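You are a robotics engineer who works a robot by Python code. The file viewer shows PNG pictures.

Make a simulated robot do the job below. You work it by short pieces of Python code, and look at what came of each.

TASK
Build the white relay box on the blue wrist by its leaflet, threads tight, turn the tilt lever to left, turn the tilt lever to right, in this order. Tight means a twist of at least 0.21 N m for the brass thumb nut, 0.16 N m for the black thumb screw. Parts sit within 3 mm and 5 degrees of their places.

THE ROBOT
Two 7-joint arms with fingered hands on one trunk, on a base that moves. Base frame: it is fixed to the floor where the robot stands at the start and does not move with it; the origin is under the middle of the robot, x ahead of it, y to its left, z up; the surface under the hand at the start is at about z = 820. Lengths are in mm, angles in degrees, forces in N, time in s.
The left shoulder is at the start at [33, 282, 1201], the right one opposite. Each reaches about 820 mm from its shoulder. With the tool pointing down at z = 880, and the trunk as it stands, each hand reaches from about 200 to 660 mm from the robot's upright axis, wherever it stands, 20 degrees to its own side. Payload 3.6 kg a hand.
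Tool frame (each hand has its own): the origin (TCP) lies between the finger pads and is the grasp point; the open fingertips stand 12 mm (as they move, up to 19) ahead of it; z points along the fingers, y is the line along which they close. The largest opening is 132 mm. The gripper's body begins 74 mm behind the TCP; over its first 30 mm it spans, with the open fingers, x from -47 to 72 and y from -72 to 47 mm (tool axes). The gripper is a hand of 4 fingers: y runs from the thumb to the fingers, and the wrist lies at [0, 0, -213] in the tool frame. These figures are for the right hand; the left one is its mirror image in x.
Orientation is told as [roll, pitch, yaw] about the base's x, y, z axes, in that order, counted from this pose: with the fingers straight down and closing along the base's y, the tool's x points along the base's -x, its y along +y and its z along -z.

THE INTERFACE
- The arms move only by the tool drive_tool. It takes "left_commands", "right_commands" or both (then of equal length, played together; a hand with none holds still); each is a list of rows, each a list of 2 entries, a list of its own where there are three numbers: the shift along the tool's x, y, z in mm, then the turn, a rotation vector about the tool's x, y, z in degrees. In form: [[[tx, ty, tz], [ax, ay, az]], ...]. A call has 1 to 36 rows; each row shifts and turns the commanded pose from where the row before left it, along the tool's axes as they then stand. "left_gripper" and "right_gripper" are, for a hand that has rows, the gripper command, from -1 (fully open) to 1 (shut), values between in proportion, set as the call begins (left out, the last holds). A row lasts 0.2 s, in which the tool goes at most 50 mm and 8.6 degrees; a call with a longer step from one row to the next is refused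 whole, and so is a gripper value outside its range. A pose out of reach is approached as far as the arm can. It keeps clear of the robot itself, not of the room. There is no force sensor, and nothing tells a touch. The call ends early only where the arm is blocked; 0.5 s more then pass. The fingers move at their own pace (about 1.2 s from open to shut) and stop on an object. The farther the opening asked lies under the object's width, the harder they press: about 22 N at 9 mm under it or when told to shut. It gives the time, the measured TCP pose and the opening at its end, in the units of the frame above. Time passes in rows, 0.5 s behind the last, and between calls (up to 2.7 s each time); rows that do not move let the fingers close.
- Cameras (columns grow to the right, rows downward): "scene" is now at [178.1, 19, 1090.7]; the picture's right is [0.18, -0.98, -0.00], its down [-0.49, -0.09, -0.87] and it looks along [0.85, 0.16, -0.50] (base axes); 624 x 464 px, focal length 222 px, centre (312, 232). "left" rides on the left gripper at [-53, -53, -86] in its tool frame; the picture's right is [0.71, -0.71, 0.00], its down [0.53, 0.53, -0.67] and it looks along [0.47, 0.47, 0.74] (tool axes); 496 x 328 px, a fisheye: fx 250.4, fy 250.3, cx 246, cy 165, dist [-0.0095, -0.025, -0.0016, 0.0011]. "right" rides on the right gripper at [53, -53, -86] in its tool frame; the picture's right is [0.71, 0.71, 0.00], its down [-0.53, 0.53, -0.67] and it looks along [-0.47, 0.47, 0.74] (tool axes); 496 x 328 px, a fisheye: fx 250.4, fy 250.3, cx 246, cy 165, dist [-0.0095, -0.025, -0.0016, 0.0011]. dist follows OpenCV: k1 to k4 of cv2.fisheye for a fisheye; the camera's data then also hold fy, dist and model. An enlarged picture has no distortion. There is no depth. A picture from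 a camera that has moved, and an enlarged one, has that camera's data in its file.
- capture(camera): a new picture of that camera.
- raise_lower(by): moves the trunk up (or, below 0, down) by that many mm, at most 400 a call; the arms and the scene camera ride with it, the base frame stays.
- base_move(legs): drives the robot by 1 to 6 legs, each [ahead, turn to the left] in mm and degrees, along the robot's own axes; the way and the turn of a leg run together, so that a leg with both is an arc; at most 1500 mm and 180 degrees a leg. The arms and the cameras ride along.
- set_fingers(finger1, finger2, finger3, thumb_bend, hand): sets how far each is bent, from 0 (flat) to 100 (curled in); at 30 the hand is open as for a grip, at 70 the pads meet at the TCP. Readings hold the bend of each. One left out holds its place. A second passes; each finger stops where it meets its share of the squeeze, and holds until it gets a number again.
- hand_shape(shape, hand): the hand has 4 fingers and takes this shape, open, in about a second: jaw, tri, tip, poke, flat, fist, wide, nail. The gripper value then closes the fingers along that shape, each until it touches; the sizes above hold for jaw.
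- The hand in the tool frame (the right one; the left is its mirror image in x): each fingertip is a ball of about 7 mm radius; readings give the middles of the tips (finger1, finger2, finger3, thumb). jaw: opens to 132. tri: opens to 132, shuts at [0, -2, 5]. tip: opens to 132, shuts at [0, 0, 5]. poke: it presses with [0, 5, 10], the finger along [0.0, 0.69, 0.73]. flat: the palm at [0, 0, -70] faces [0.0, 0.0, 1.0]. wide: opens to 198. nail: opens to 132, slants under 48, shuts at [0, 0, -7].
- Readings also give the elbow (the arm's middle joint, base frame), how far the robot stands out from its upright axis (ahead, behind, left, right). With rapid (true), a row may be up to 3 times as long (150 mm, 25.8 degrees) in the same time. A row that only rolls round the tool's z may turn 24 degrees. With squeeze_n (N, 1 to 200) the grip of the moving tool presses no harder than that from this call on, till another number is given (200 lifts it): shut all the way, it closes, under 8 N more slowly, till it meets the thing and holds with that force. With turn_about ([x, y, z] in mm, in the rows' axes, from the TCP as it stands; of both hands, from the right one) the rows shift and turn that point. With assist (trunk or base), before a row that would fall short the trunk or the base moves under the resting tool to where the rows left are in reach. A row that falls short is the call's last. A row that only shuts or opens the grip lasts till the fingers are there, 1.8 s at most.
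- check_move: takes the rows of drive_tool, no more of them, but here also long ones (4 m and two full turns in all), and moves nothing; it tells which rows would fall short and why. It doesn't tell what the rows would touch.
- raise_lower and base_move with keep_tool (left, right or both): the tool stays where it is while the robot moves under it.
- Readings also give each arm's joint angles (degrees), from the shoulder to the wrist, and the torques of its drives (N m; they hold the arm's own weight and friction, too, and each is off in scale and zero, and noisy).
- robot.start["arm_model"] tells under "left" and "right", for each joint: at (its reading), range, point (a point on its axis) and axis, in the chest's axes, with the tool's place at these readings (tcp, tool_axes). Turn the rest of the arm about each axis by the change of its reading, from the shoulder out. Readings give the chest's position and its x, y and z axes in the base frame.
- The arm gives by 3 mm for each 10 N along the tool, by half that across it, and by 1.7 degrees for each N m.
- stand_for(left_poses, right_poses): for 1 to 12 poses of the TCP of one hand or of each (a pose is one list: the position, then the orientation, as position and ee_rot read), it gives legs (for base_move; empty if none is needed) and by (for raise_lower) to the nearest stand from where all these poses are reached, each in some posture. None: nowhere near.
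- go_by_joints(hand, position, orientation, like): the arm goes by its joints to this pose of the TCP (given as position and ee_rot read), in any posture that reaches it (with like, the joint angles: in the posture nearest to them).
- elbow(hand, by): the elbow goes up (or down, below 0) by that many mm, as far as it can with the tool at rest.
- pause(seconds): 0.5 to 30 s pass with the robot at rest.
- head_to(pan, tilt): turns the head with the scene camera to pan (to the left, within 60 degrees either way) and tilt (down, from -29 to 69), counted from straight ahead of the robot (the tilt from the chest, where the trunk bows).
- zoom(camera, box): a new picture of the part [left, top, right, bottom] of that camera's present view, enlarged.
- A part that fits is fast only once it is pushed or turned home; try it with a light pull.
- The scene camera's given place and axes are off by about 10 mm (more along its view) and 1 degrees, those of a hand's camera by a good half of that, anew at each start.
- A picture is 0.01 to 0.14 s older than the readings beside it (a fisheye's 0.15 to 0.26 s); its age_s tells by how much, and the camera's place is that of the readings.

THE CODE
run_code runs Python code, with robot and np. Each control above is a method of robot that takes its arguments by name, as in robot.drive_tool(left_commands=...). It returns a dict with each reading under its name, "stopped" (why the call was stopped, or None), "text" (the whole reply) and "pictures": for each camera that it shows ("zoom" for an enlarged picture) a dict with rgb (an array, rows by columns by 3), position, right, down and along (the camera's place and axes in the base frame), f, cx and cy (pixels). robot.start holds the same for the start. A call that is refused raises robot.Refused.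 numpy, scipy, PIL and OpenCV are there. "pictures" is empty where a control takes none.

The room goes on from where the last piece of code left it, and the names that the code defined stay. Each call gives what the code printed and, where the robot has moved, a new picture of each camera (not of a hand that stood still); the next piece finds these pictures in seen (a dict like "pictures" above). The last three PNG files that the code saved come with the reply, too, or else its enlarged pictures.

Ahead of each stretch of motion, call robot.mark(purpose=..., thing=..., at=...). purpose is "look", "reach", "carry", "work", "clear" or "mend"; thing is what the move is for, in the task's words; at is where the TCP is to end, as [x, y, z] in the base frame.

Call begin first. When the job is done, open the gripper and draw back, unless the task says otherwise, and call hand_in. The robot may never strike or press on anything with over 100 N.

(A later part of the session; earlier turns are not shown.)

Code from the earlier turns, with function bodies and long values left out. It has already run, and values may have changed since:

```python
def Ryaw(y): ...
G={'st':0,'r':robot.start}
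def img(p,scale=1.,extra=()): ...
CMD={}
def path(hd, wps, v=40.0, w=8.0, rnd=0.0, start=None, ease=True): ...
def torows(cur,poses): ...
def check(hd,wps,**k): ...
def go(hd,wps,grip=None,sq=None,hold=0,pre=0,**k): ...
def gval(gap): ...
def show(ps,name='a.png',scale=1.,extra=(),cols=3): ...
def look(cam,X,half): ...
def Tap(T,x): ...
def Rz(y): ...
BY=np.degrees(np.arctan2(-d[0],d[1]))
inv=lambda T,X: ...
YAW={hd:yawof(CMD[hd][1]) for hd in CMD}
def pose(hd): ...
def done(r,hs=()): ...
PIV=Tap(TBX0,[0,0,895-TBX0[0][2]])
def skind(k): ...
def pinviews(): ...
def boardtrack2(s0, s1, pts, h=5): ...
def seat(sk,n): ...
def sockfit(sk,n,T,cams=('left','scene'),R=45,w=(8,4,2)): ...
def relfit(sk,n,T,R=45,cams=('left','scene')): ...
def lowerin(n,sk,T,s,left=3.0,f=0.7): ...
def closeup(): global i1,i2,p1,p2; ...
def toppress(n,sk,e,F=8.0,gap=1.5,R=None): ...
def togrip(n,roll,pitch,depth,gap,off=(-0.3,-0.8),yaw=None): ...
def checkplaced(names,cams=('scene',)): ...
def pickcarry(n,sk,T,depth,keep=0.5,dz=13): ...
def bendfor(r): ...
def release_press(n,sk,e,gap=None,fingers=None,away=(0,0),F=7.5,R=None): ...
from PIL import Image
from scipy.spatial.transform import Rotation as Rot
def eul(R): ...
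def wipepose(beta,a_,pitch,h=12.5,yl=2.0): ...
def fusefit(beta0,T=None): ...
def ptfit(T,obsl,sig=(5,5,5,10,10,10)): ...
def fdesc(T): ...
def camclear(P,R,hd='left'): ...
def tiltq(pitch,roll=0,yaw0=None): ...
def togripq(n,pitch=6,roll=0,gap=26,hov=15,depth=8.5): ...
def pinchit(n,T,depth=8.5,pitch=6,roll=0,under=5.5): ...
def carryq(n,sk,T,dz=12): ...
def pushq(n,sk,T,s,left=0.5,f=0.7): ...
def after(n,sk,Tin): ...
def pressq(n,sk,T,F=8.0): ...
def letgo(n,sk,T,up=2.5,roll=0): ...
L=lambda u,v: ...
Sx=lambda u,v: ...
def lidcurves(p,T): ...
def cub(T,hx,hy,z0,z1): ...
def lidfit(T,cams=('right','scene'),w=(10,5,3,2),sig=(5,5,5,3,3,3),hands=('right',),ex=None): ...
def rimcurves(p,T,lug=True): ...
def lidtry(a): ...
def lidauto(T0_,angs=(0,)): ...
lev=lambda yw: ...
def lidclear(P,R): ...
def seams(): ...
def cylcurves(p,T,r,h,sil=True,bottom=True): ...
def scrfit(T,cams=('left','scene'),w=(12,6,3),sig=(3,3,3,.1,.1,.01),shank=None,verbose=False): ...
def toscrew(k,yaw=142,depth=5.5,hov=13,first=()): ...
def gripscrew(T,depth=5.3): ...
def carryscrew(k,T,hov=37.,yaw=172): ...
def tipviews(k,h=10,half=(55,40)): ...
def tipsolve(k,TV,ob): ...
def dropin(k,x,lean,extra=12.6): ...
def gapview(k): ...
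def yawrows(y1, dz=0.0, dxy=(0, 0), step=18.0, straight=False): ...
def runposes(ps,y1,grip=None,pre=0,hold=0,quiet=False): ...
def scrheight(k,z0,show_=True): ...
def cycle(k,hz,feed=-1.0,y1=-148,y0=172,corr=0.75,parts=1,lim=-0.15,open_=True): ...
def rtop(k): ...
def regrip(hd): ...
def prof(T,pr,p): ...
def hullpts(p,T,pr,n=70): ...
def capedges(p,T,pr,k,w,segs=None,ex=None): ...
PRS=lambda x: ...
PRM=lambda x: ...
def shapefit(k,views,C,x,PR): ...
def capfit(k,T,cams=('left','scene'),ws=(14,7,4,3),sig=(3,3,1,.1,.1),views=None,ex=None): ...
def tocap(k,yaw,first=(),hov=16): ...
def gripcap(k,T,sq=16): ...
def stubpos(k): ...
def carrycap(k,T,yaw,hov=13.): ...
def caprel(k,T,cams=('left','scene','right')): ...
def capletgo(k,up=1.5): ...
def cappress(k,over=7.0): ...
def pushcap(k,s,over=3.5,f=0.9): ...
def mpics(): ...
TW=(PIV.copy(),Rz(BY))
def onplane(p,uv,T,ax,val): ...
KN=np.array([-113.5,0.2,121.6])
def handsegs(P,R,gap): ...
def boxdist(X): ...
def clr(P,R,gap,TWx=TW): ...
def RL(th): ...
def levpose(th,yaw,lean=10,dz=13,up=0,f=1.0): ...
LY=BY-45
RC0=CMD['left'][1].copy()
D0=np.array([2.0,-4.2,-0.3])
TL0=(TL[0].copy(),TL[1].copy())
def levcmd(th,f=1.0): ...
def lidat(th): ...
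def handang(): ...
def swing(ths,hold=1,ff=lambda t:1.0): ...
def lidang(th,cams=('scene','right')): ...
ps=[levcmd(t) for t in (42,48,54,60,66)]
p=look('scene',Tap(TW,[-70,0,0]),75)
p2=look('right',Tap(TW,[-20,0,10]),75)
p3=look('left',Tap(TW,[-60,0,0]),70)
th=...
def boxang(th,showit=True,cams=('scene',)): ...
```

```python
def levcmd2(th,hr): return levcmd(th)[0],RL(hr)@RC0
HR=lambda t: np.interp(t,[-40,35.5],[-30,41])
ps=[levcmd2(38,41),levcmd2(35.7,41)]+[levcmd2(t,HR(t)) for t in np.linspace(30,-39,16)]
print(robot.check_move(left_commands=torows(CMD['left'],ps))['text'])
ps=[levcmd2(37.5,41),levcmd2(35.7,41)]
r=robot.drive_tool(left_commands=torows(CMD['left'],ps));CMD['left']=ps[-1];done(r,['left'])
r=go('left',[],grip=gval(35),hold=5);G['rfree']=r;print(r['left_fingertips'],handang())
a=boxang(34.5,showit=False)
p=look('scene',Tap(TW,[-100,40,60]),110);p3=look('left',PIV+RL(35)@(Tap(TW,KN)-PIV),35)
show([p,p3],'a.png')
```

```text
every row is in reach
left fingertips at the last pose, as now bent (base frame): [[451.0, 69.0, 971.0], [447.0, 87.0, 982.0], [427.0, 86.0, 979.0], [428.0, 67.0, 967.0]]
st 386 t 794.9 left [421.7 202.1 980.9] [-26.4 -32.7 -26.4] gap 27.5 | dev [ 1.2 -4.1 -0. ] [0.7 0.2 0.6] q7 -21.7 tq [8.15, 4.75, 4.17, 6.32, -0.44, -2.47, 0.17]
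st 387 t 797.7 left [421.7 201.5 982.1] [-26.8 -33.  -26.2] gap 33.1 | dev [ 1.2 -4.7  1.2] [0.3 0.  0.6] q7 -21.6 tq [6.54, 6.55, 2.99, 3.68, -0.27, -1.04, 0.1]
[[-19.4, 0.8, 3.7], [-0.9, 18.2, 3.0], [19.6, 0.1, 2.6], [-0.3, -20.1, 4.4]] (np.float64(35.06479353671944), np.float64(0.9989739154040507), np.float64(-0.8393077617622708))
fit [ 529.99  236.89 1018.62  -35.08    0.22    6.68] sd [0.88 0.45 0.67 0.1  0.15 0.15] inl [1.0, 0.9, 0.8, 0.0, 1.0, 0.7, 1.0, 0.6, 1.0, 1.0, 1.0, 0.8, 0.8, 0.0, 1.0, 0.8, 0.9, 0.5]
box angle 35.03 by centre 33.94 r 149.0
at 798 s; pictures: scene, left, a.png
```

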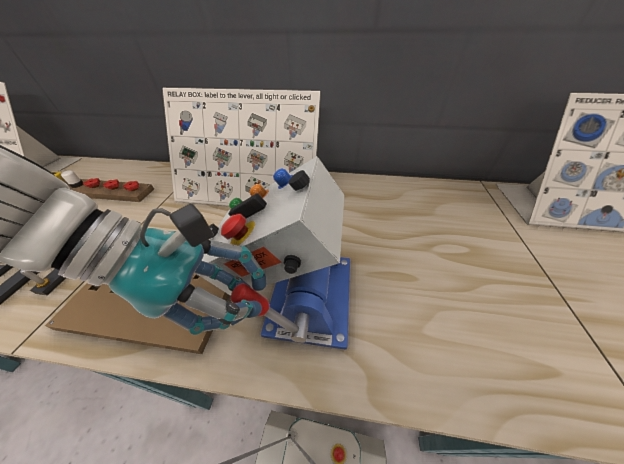

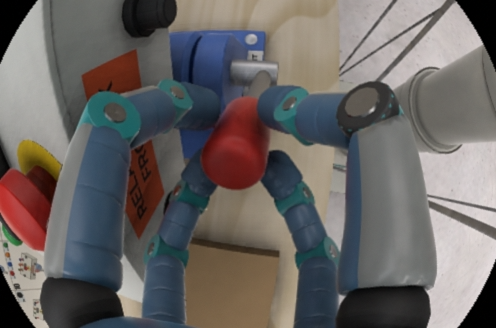

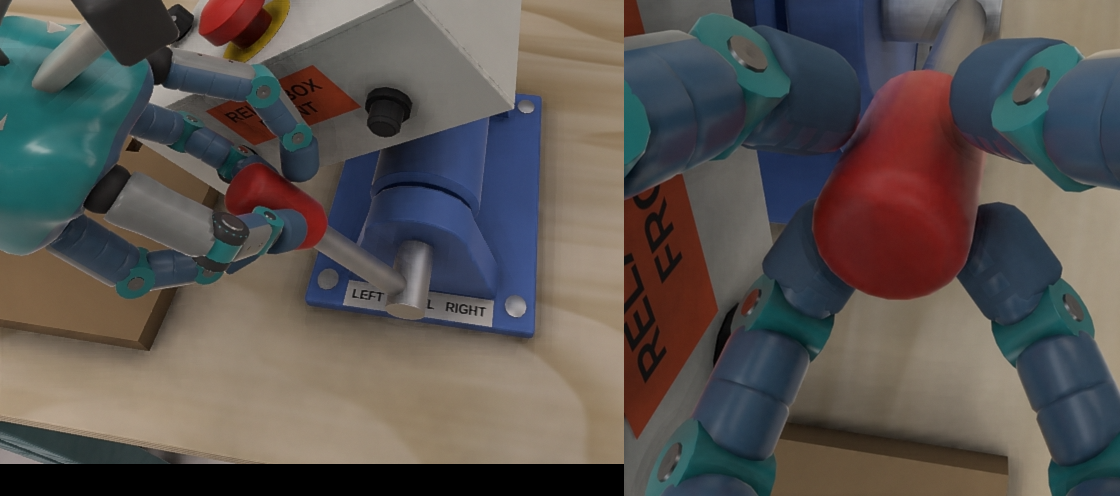

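```python
r=go('left',[],grip=gval(43),hold=4);print(r['left_fingertips'],handang());G['rfree']=r
a=boxang(34.5,showit=False)
if abs(a-35)<1:
    robot.mark(purpose='work',thing='tilt lever',at=list(map(float,levcmd(-35)[0])))
    r=go('left',[],grip=gval(15),sq=200,hold=4);print(r['left_fingertips'],handang())
    ths=[34,31,27,22.5,18,13.5,9,4.5,0,-4.5,-9,-13.5,-18,-22,-26,-29.5,-32,-33.5]
    ps=[levcmd2(t,HR(t)) for t in ths]
    r=robot.drive_tool(left_commands=torows(CMD['left'],ps));CMD['left']=ps[-1];done(r,['left']);print(r['stopped'],r['left_fingertips'],handang())
```

```text
st 388 t 798.8 left [421.3 201.2 981.9] [-26.8 -33.  -26.2] gap 42.9 | dev [ 0.8 -4.9  1. ] [0.3 0.  0.6] q7 -21.6 tq [7.09, 6.71, 2.77, 3.4, -0.24, -0.63, 0.15]
[[-28.8, 0.1, 5.2], [0.1, 27.6, 5.0], [27.9, -0.3, 4.6], [0.2, -27.3, 5.8]] (np.float64(35.02305425645405), np.float64(0.7605268779104648), np.float64(-1.2774352975132643))
fit [ 530.12  237.17 1018.68  -35.07    0.21    6.69] sd [0.8  0.42 0.64 0.09 0.14 0.13] inl [1.0, 1.0, 1.0, 0.7, 0.0, 0.7, 0.9, 0.7, 1.0, 1.0, 1.0, 0.7, 0.8, 0.0, 0.9, 0.9, 0.5]
box angle 35.02 by centre 34.02 r 149.2
st 389 t 801.0 left [422.3 201.7 981.6] [-26.7 -32.9 -26.3] gap 24.4 | dev [ 1.8 -4.4  0.7] [0.4 0.1 0.6] q7 -21.7 tq [8.21, 7.83, 3.73, 3.54, -0.47, -0.63, 0.09]
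[[-15.8, -0.3, 3.9], [-0.2, 16.1, 3.9], [17.0, -0.2, 4.0], [-0.2, -16.3, 4.7]] (np.float64(35.299733198329164), np.float64(0.6877418631643479), np.float64(-0.17869580040687083))
st 390 t 805.1 left [435.3  86.1 987.1] [ 23.4  11.1 -37. ] gap 22.5 | dev [ 0.7 -1.4  4.2] [0.4 0.2 0.9] q7 -23.1 tq [9.72, 1.49, 4.33, 0.12, -0.97, -1.21, 0.09]
None [[-5.6, -0.4, -0.8], [0.0, 20.6, 5.9], [23.1, -0.1, 5.4], [0.4, -6.1, -1.1]] (np.float64(-30.874474281834416), np.float64(2.2399944399399487), np.float64(-0.9426399976320852))
at 805 s; pictures: scene, left, 2327_zoom.png, 2328_zoom.png
```

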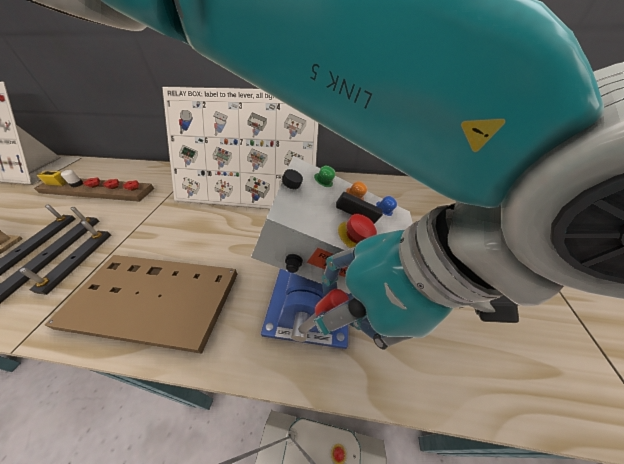

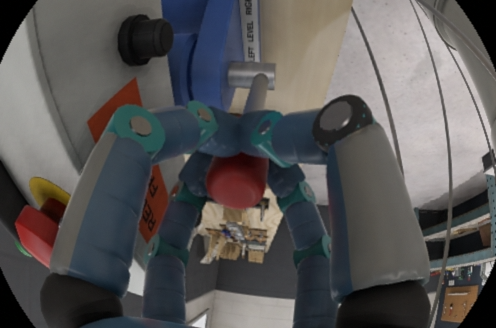

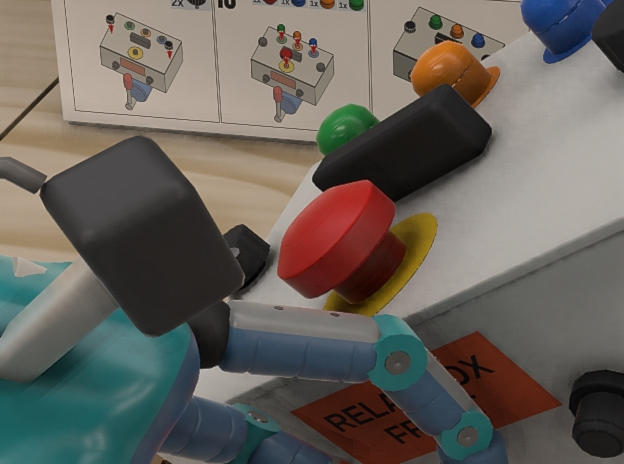

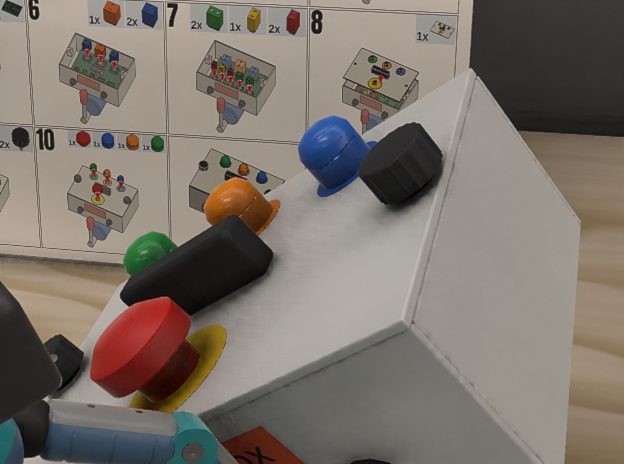

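```python
a=boxang(-23,cams=('scene','right'))
Kw=PIV+RL(a)@(Tap(TW,KN-[0,0,20])-PIV);P,R=pose('left');print('knob in tool',R.T@(Kw-P))
p3=look('left',Kw,40);p4=look('right',Kw,80);p5=look('scene',Kw,70);show([p3,p4,p5],'b.png')
```

```text
fit [ 548.59   93.36 1030.37   24.46   -0.09    6.78] sd [0.16 0.11 0.18 0.19 0.1  0.11] inl [0.0, 0.8, 0.9, 0.9, 1.0, 0.6, 0.9, 0.5, 1.0, 1.0, 1.0, 1.0, 1.0, 0.0, 0.4, 0.9, 1.0, 0.9, 0.5, 0.9, 1.0, 1.0, 1.0, 1.0, 0.7, 1.0, 0.0, 0.0, 0.2, 0.7]
box angle -24.51 by centre -24.44 r 148.7
knob in tool [8.4  9.1  5.26]
at 805 s; pictures: a.png, b.png
```

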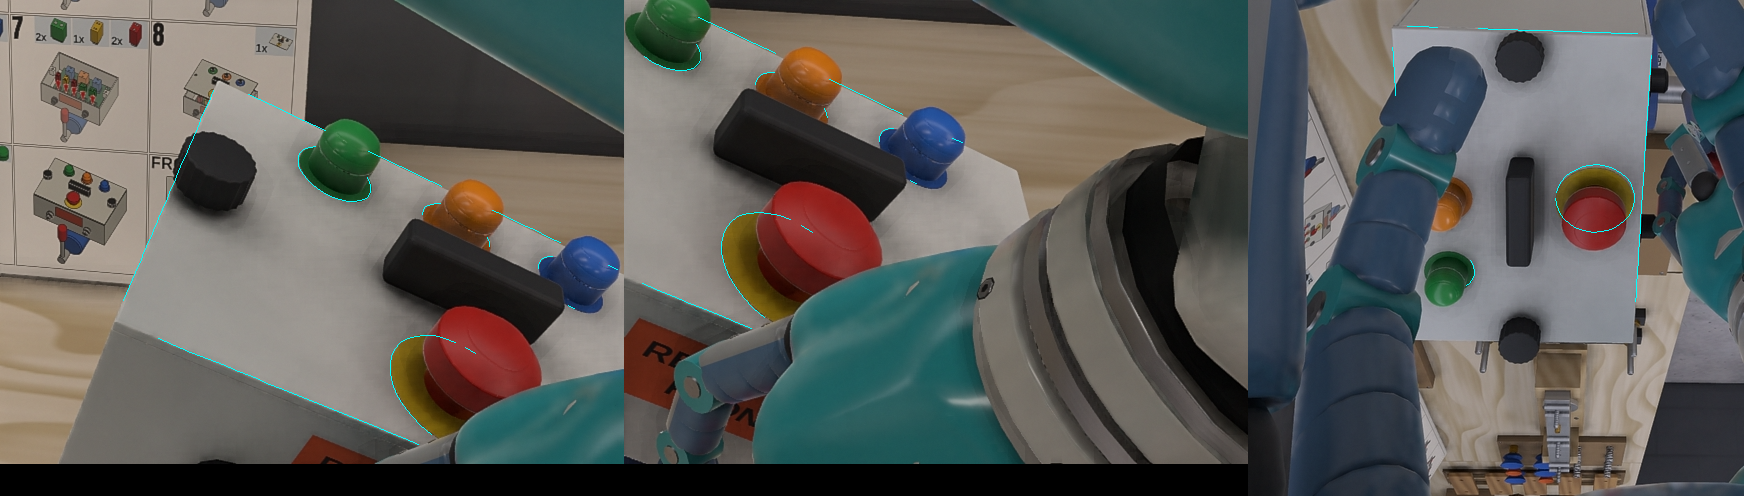

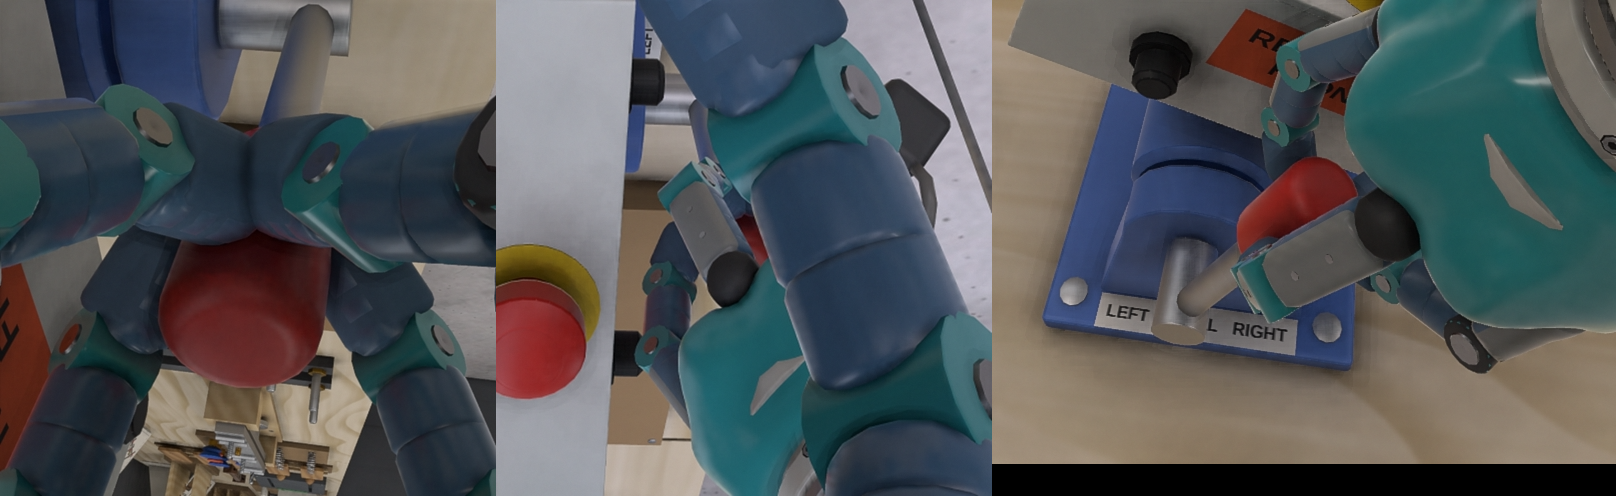

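```python
robot.mark(purpose='mend',thing='tilt lever',at=list(map(float,levcmd(-24.5)[0])))
hr=HR(-33.5)
ps=[levcmd2(-31,hr),levcmd2(-29,hr),levcmd2(-26.5,hr),levcmd2(-24.7,hr),levcmd2(-24.7,hr)]
r=robot.drive_tool(left_commands=torows(CMD['left'],ps),left_gripper=float(gval(40)));CMD['left']=ps[-1];done(r,['left']);G['rfree']=r;print(r['left_fingertips'],handang())
a=boxang(-24.5,cams=('scene','right'),showit=False)
Kw=PIV+RL(a)@(Tap(TW,KN-[0,0,20])-PIV);P,R=pose('left');print('knob in tool',R.T@(Kw-P))
p3=look('left',Kw,40);p5=look('scene',Kw,70);show([p3,p5],'b.png')
```

```text
st 391 t 807.3 left [435.1  96.9 991.5] [ 23.2  11.  -37.2] gap 39.9 | dev [ 2.2 -4.6  0.7] [0.2 0.3 0.7] q7 -22.1 tq [9.09, 1.73, 3.58, 0.81, -0.19, 0.25, 0.11]
[[-27.3, -0.9, 5.6], [0.2, 27.4, 5.3], [26.7, -0.6, 6.0], [-0.3, -27.3, 4.2]] (np.float64(-24.668924682994422), np.float64(1.0372660805936817), np.float64(0.12559560719780904))
fit [ 548.64   93.19 1030.3    24.79   -0.08    6.69] sd [0.17 0.12 0.16 0.17 0.12 0.13] inl [0.8, 0.9, 0.8, 0.9, 0.6, 0.8, 1.0, 1.0, 1.0, 0.8, 1.0, 1.0, 0.8, 0.9, 0.9, 1.0, 0.6, 1.0, 1.0, 0.7, 1.0]
box angle -24.84 by centre -24.51 r 148.7
knob in tool [ 0.61 -0.31  4.62]
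at 807 s; pictures: scene, left, b.png
```

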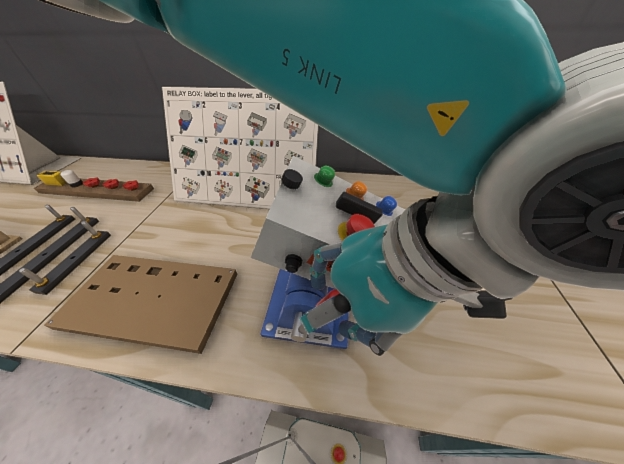

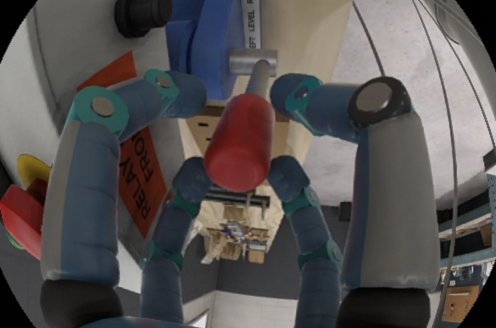

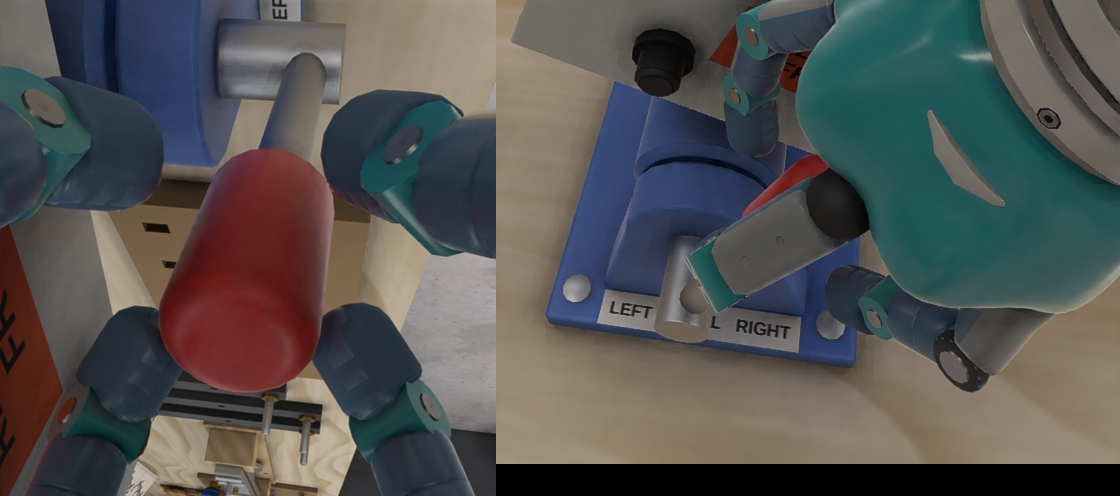

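```python
robot.mark(purpose='work',thing='tilt lever',at=list(map(float,levcmd(-35)[0])))
r=go('left',[],grip=gval(15),sq=200,hold=4);print(r['left_fingertips'],handang())
H2=lambda t: np.interp(t,[-39,-24.7],[-30,hr])
ps=[levcmd2(t,H2(t)) for t in (-26,-28,-30.5,-33,-35,-36.5,-37.5,-37.5)]
r=robot.drive_tool(left_commands=torows(CMD['left'],ps));CMD['left']=ps[-1];done(r,['left']);print(r['stopped'],r['left_fingertips'],handang())
a=boxang(-34,cams=('scene','right'))
Kw=PIV+RL(a)@(Tap(TW,KN-[0,0,20])-PIV);P,R=pose('left');print('knob in tool',R.T@(Kw-P))
```

```text
st 392 t 808.6 left [434.6  97.5 989.8] [ 23.2  11.  -37.2] gap 24.3 | dev [ 1.7 -4.  -0.9] [0.2 0.3 0.8] q7 -22.1 tq [10.36, 2.81, 4.54, 0.85, -0.44, 0.63, 0.16]
[[-14.5, 0.5, 4.2], [0.1, 15.8, 3.4], [16.8, 0.2, 5.1], [0.2, -16.9, 3.9]] (np.float64(-24.718196199648208), np.float64(-0.6989344360339089), np.float64(-0.28814874728526263))
st 393 t 810.3 left [437.   81.4 979.4] [ 27.4  15.  -36.1] gap 23.6 | dev [ 1.8 -0.2  0.7] [0.4 0.3 0.9] q7 -25.7 tq [9.92, 0.28, 4.64, -1.3, -1.62, -2.64, 0.16]
None [[-14.5, 0.5, 4.2], [0.1, 15.8, 3.4], [16.9, 0.3, 4.8], [-0.4, -15.2, 4.4]] (np.float64(-35.40304140012289), np.float64(-1.5501376137082303), np.float64(0.2297385637421172))
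fit [ 552.72   70.44 1015.89   35.03   -0.09    6.73] sd [0.17 0.1  0.17 0.14 0.13 0.09] inl [0.8, 0.9, 0.8, 1.0, 0.0, 0.7, 0.9, 1.0, 1.0, 1.0, 0.8, 0.8, 0.9, 1.0, 0.0, 0.9, 1.0, 1.0, 1.0, 0.8, 1.0, 1.0, 0.3, 0.4]
box angle -35.08 by centre -35.04 r 147.7
knob in tool [1.11 0.63 1.94]
at 810 s; pictures: scene, left, a.png
```

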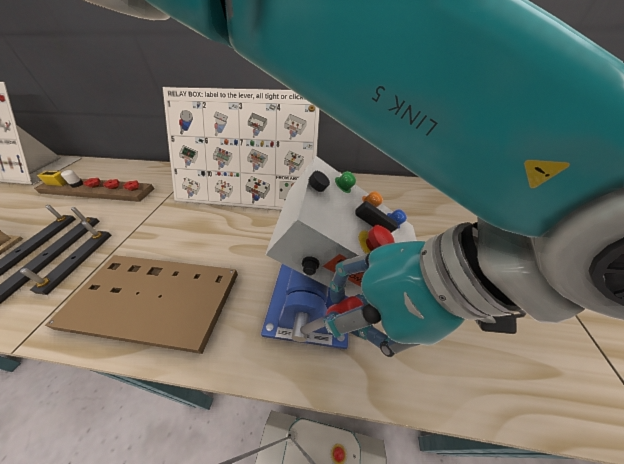

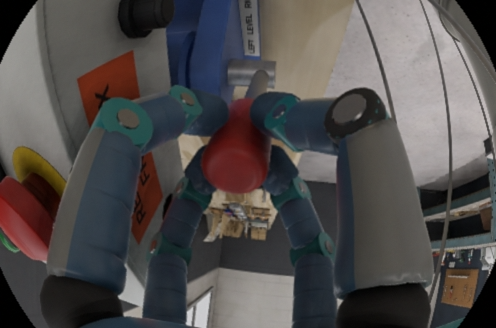

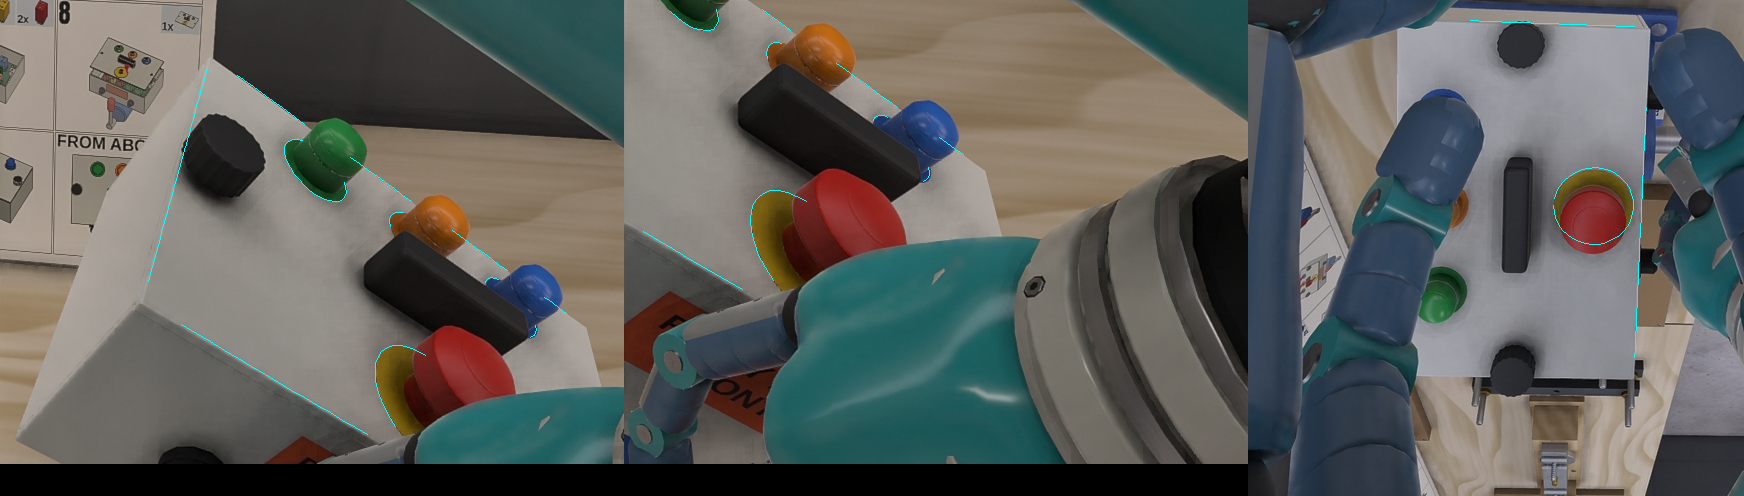

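```python
hr2=H2(-37.5);P0,R0_=levcmd2(-35.2,hr2);ax=RL(-33)@np.array([0,0,1.])
Ra=RL(-24)@RC0;Rb=RL(-8)@RC0;Rc=Ryaw(LY+10)
Pa=P0+ax*38+Rz(BY)@[-5,0,0];Pb=np.array([418,115,1062.]);Pc=np.array([425,330,1100.])
wps=[(P0,R0_,2.5),(P0+ax*4,R0_,3),(Pa,Ra,14),(Pb,Rb,30),(Pc,Rc)]
ps,_=path('left',wps,rnd=0.5,ease=False);TWr=(PIV,RL(-35)@Rz(BY))
def knobclr(P,R,g):
    K=Tap(TWr,np.linspace(KN-[0,0,40],KN-[0,0,8],9));return min(np.linalg.norm(np.linspace(a,b,10)[:,None]-K[None],axis=2).min()-12.2-(6.5 if i%3==0 else 11) for i,(a,b,r_) in enumerate(handsegs(P,R,g)))
print([round(float(clr(P+D0,R,44,TWr)),0) for P,R in ps]);print([round(float(knobclr(P+D0,R,44)),0) for P,R in ps])
ck=check('left',wps,rnd=0.5,ease=False)
```

```text
[6.0, 6.0, 6.0, 9.0, 12.0, 16.0, 11.0, 23.0, 22.0, 14.0, 38.0, 69.0, 103.0, 138.0]
[7.0, 8.0, 8.0, 9.0, 11.0, 20.0, 26.0, 46.0, 67.0, 94.0, 125.0, 159.0, 193.0, 227.0]
14 rows: every row is in reach
left fingertips at the last pose, as now bent (base frame): [[438.0, 319.0, 1098.0], [432.0, 340.0, 1098.0], [409.0, 333.0, 1098.0], [417.0, 311.0, 1098.0]]
at 810 s; pictures: scene
```

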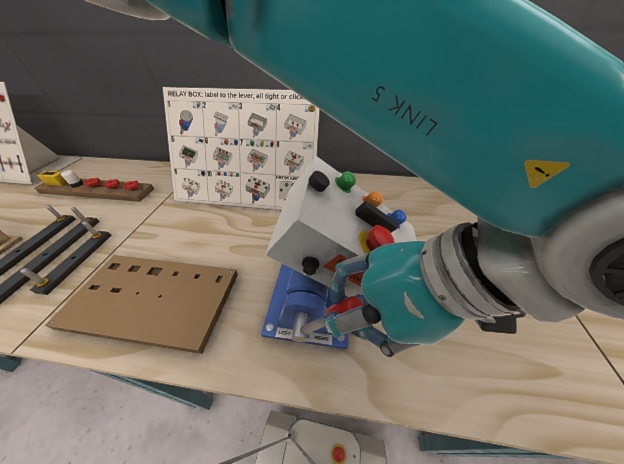

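```python
robot.mark(purpose='clear',thing='tilt lever',at=list(map(float,Pc)))
ps,y=path('left',wps,rnd=0.5,ease=False);ps=ps[:1]+ps
r=robot.drive_tool(left_commands=torows(CMD['left'],ps[:-3]),left_gripper=float(gval(44)));CMD['left']=ps[-4];done(r,['left'])
if not r['stopped']:
    r=robot.drive_tool(left_commands=torows(CMD['left'],ps[-3:]+ps[-1:]*2),left_gripper=-1.);CMD['left']=ps[-1];YAW['left']=y;done(r,['left'])
print(r['stopped'])
a=boxang(-35,cams=('scene','right'),showit=False)
TLr=lidat(a)
ims=[look('scene',Tap(TW,[-40,-50,90]),160),look('scene',Tap(TLr,[20,0,10]),80),look('right',Tap(TLr,[0,0,0]),130),look('scene',Tap(TW,[-100,-20,30]),85)]
show([img(p,1.3) for p in ims],'a.png',cols=2)
```

```text
st 394 t 813.2 left [ 420.8  212.1 1078.3] [  6.3  -0.5 -33.1] gap 43.9 | dev [-0.6 -5.2 -1.8] [0.1 0.1 0.7] q7 -15.7 tq [9.31, 3.8, 3.77, 0.72, -0.14, 0.16, 0.17]
st 395 t 814.7 left [ 422.9  323.  1099.8] [  0.1   0.2 -27.6] gap 130.4 | dev [-2.1 -7.  -0.2] [0.2 0.1 0.7] q7 -34.7 tq [8.12, 4.89, 3.36, 0.51, -0.19, 0.03, 0.19]
None
fit [ 552.6    70.11 1016.13   34.99   -0.11    6.75] sd [0.16 0.07 0.15 0.07 0.1  0.08] inl [0.8, 0.9, 1.0, 1.0, 0.0, 0.6, 0.6, 0.9, 0.5, 1.0, 1.0, 1.0, 1.0, 0.8, 0.9, 1.0, 0.0, 0.8, 0.8, 0.9, 1.0, 1.0, 1.0, 0.7, 0.9, 0.7, 0.7]
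box angle -35.04 by centre -35.08 r 148.0
at 815 s; pictures: scene, left, a.png
```

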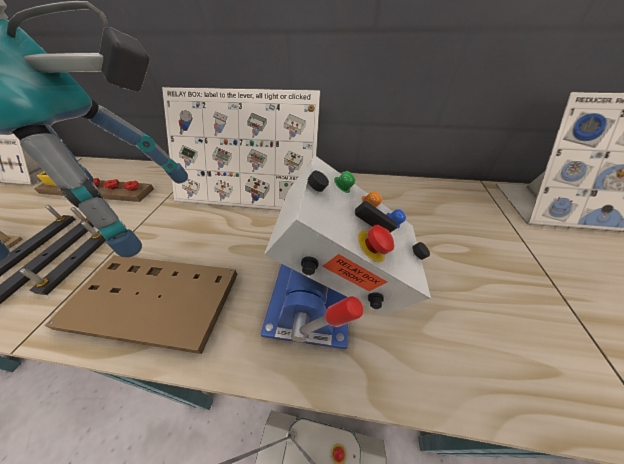

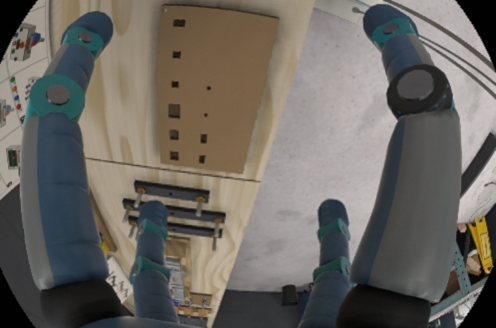

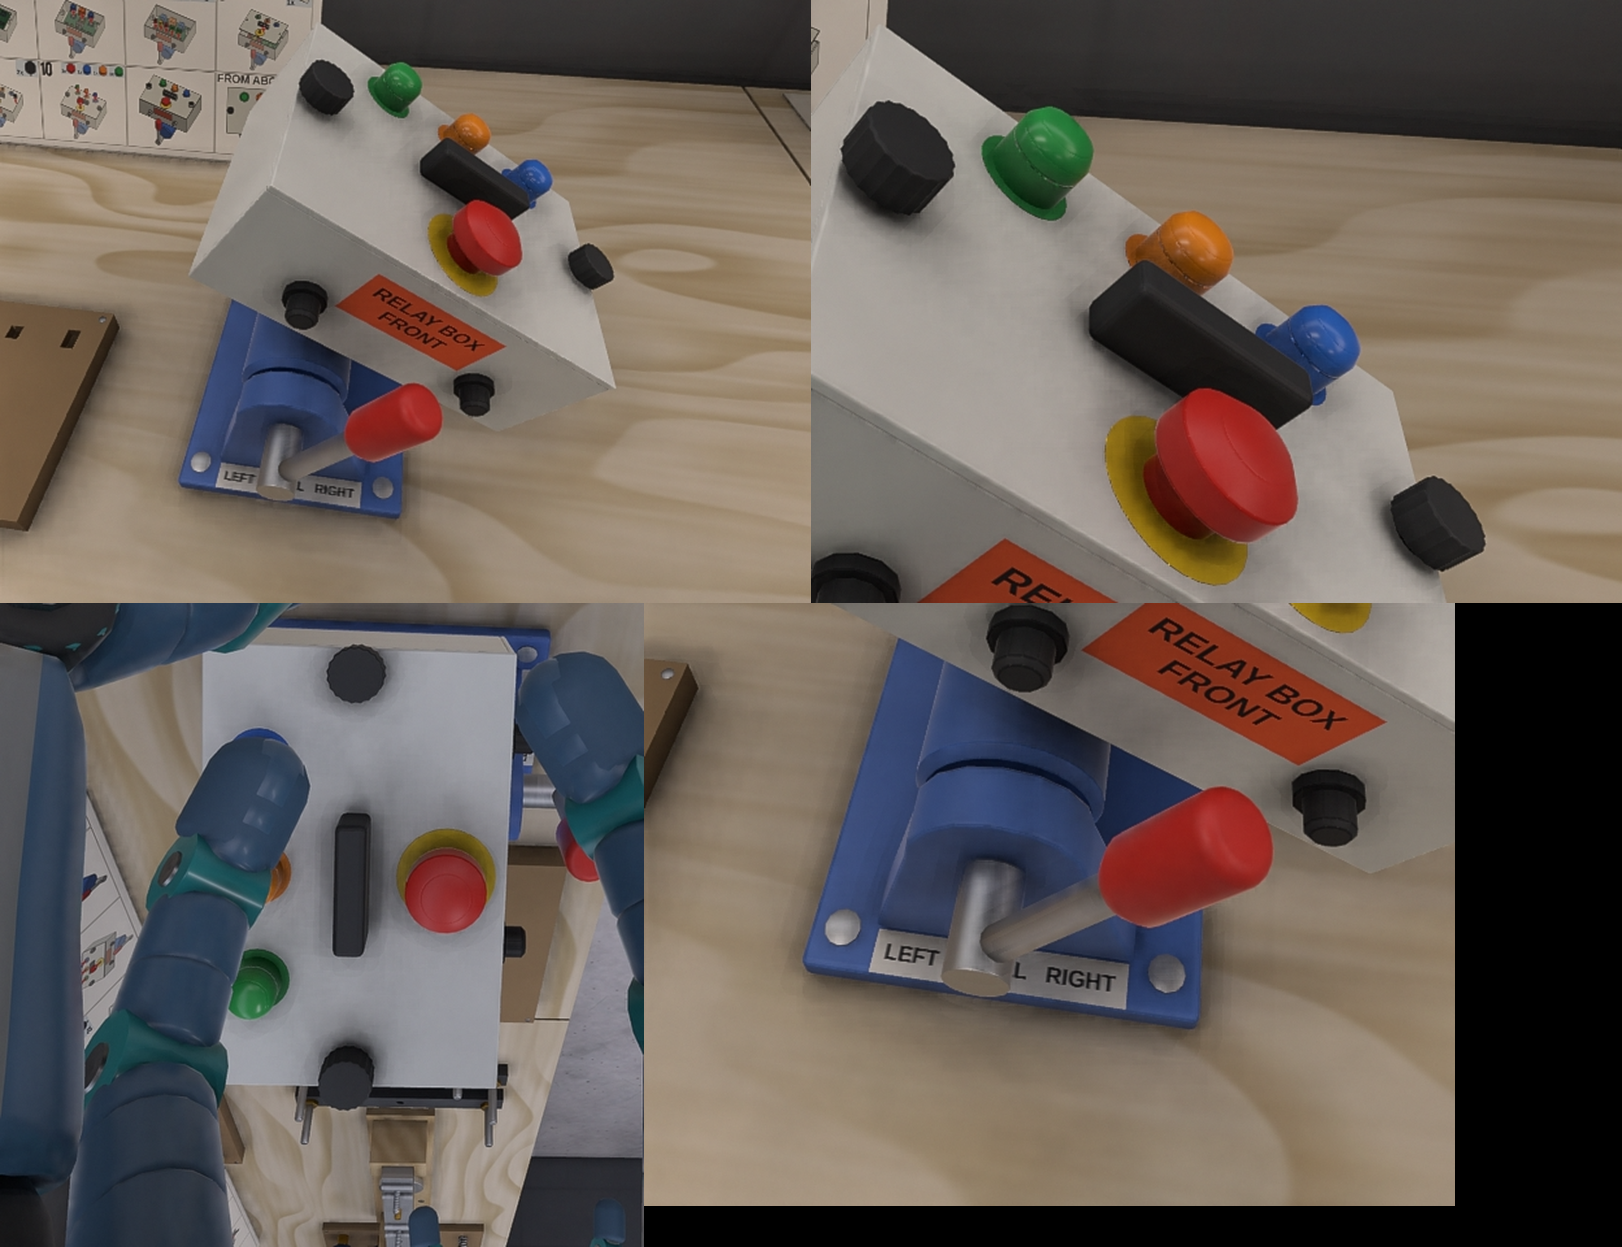

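```python
ims=[]
for box in ([160,85,245,148],[240,85,325,148],[165,145,250,208],[235,145,320,208]):
    ims.append(Image.fromarray(np.asarray(robot.zoom(camera='scene',box=box)['pictures']['zoom']['rgb']).astype(np.uint8)).resize((900,669),Image.LANCZOS))
show(ims,'a.png',cols=2)
```

```text
at 815 s; pictures: a.png
```

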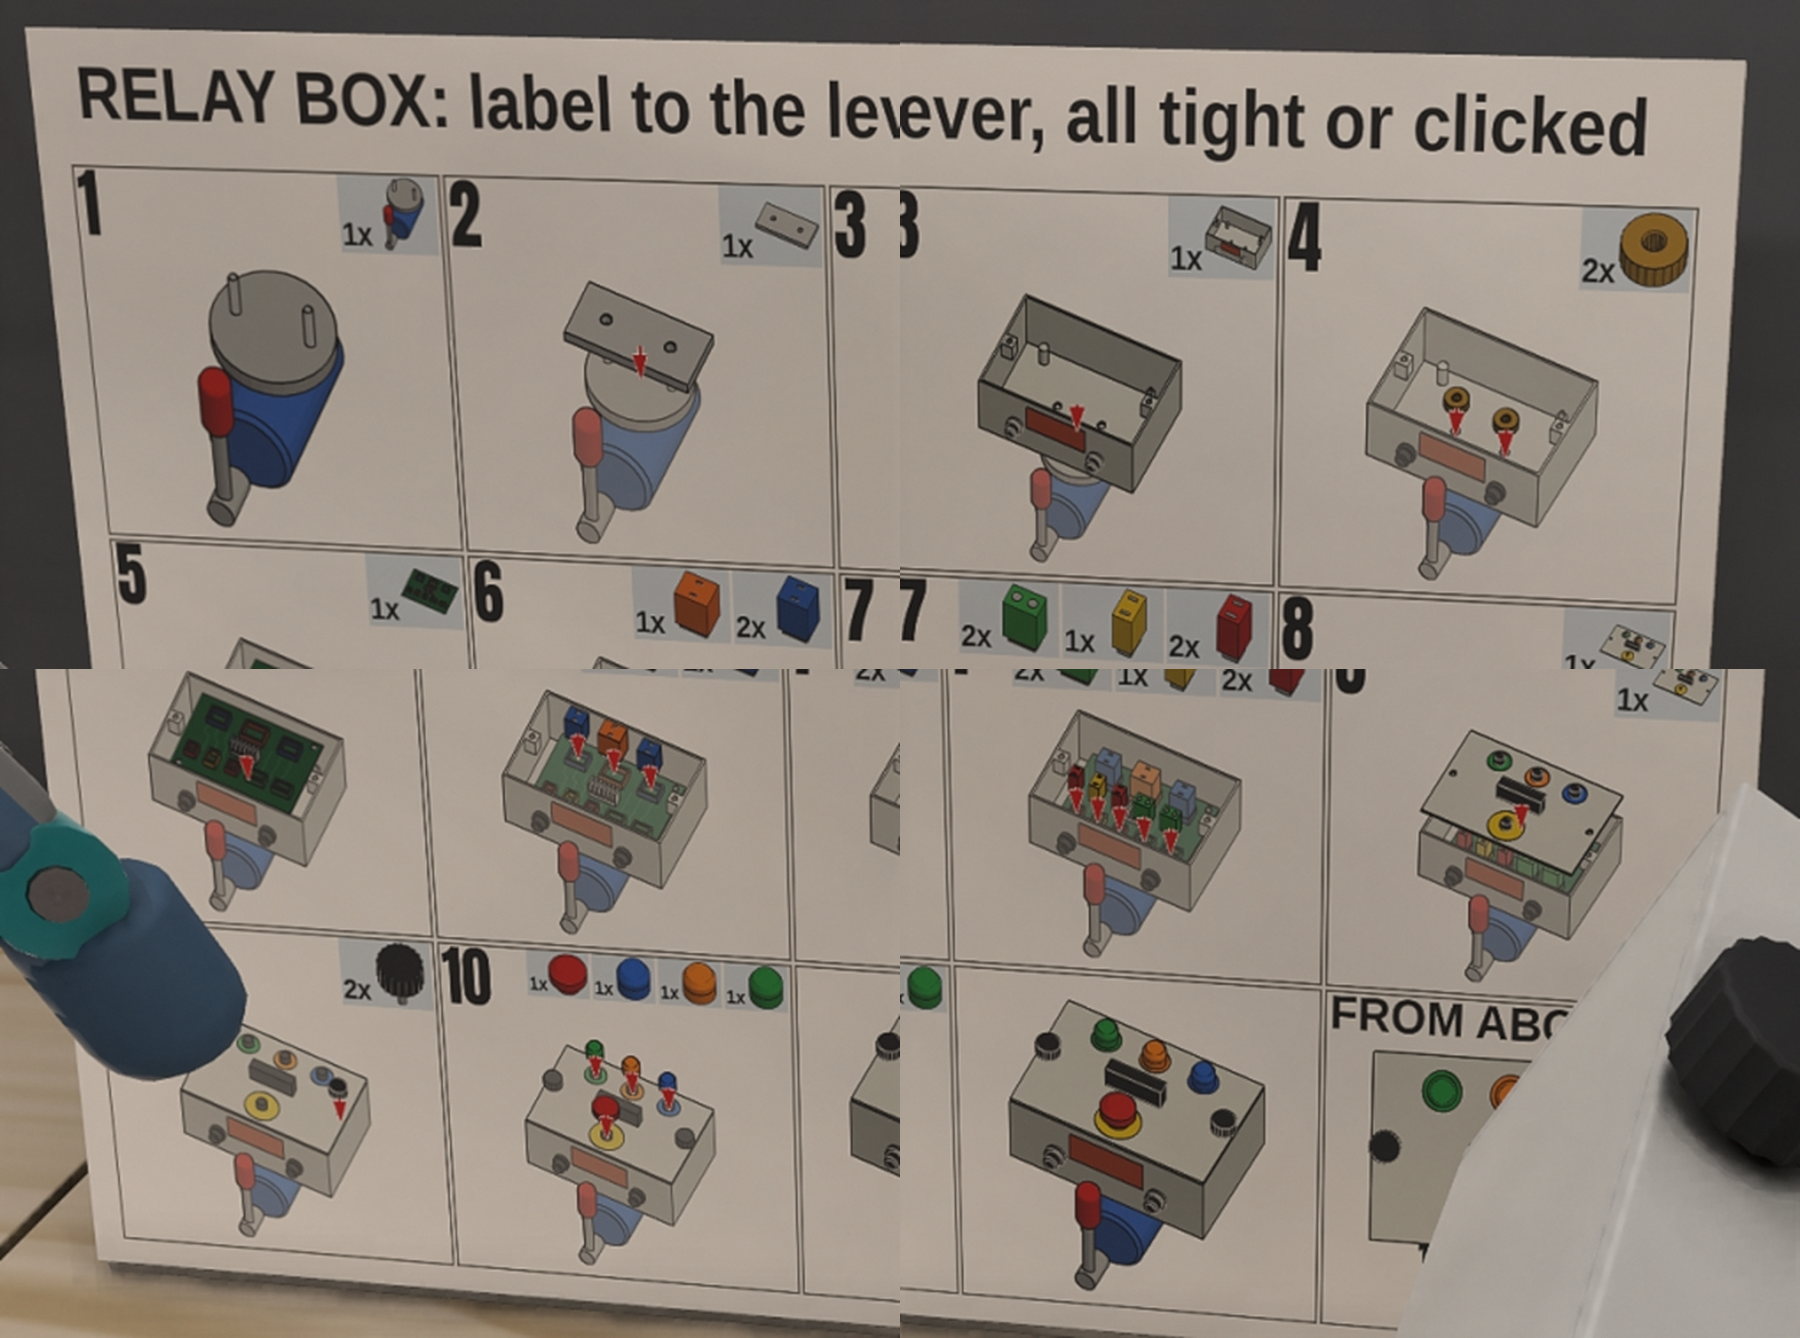

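Request:
hand_in()

```text
Handed in.
```

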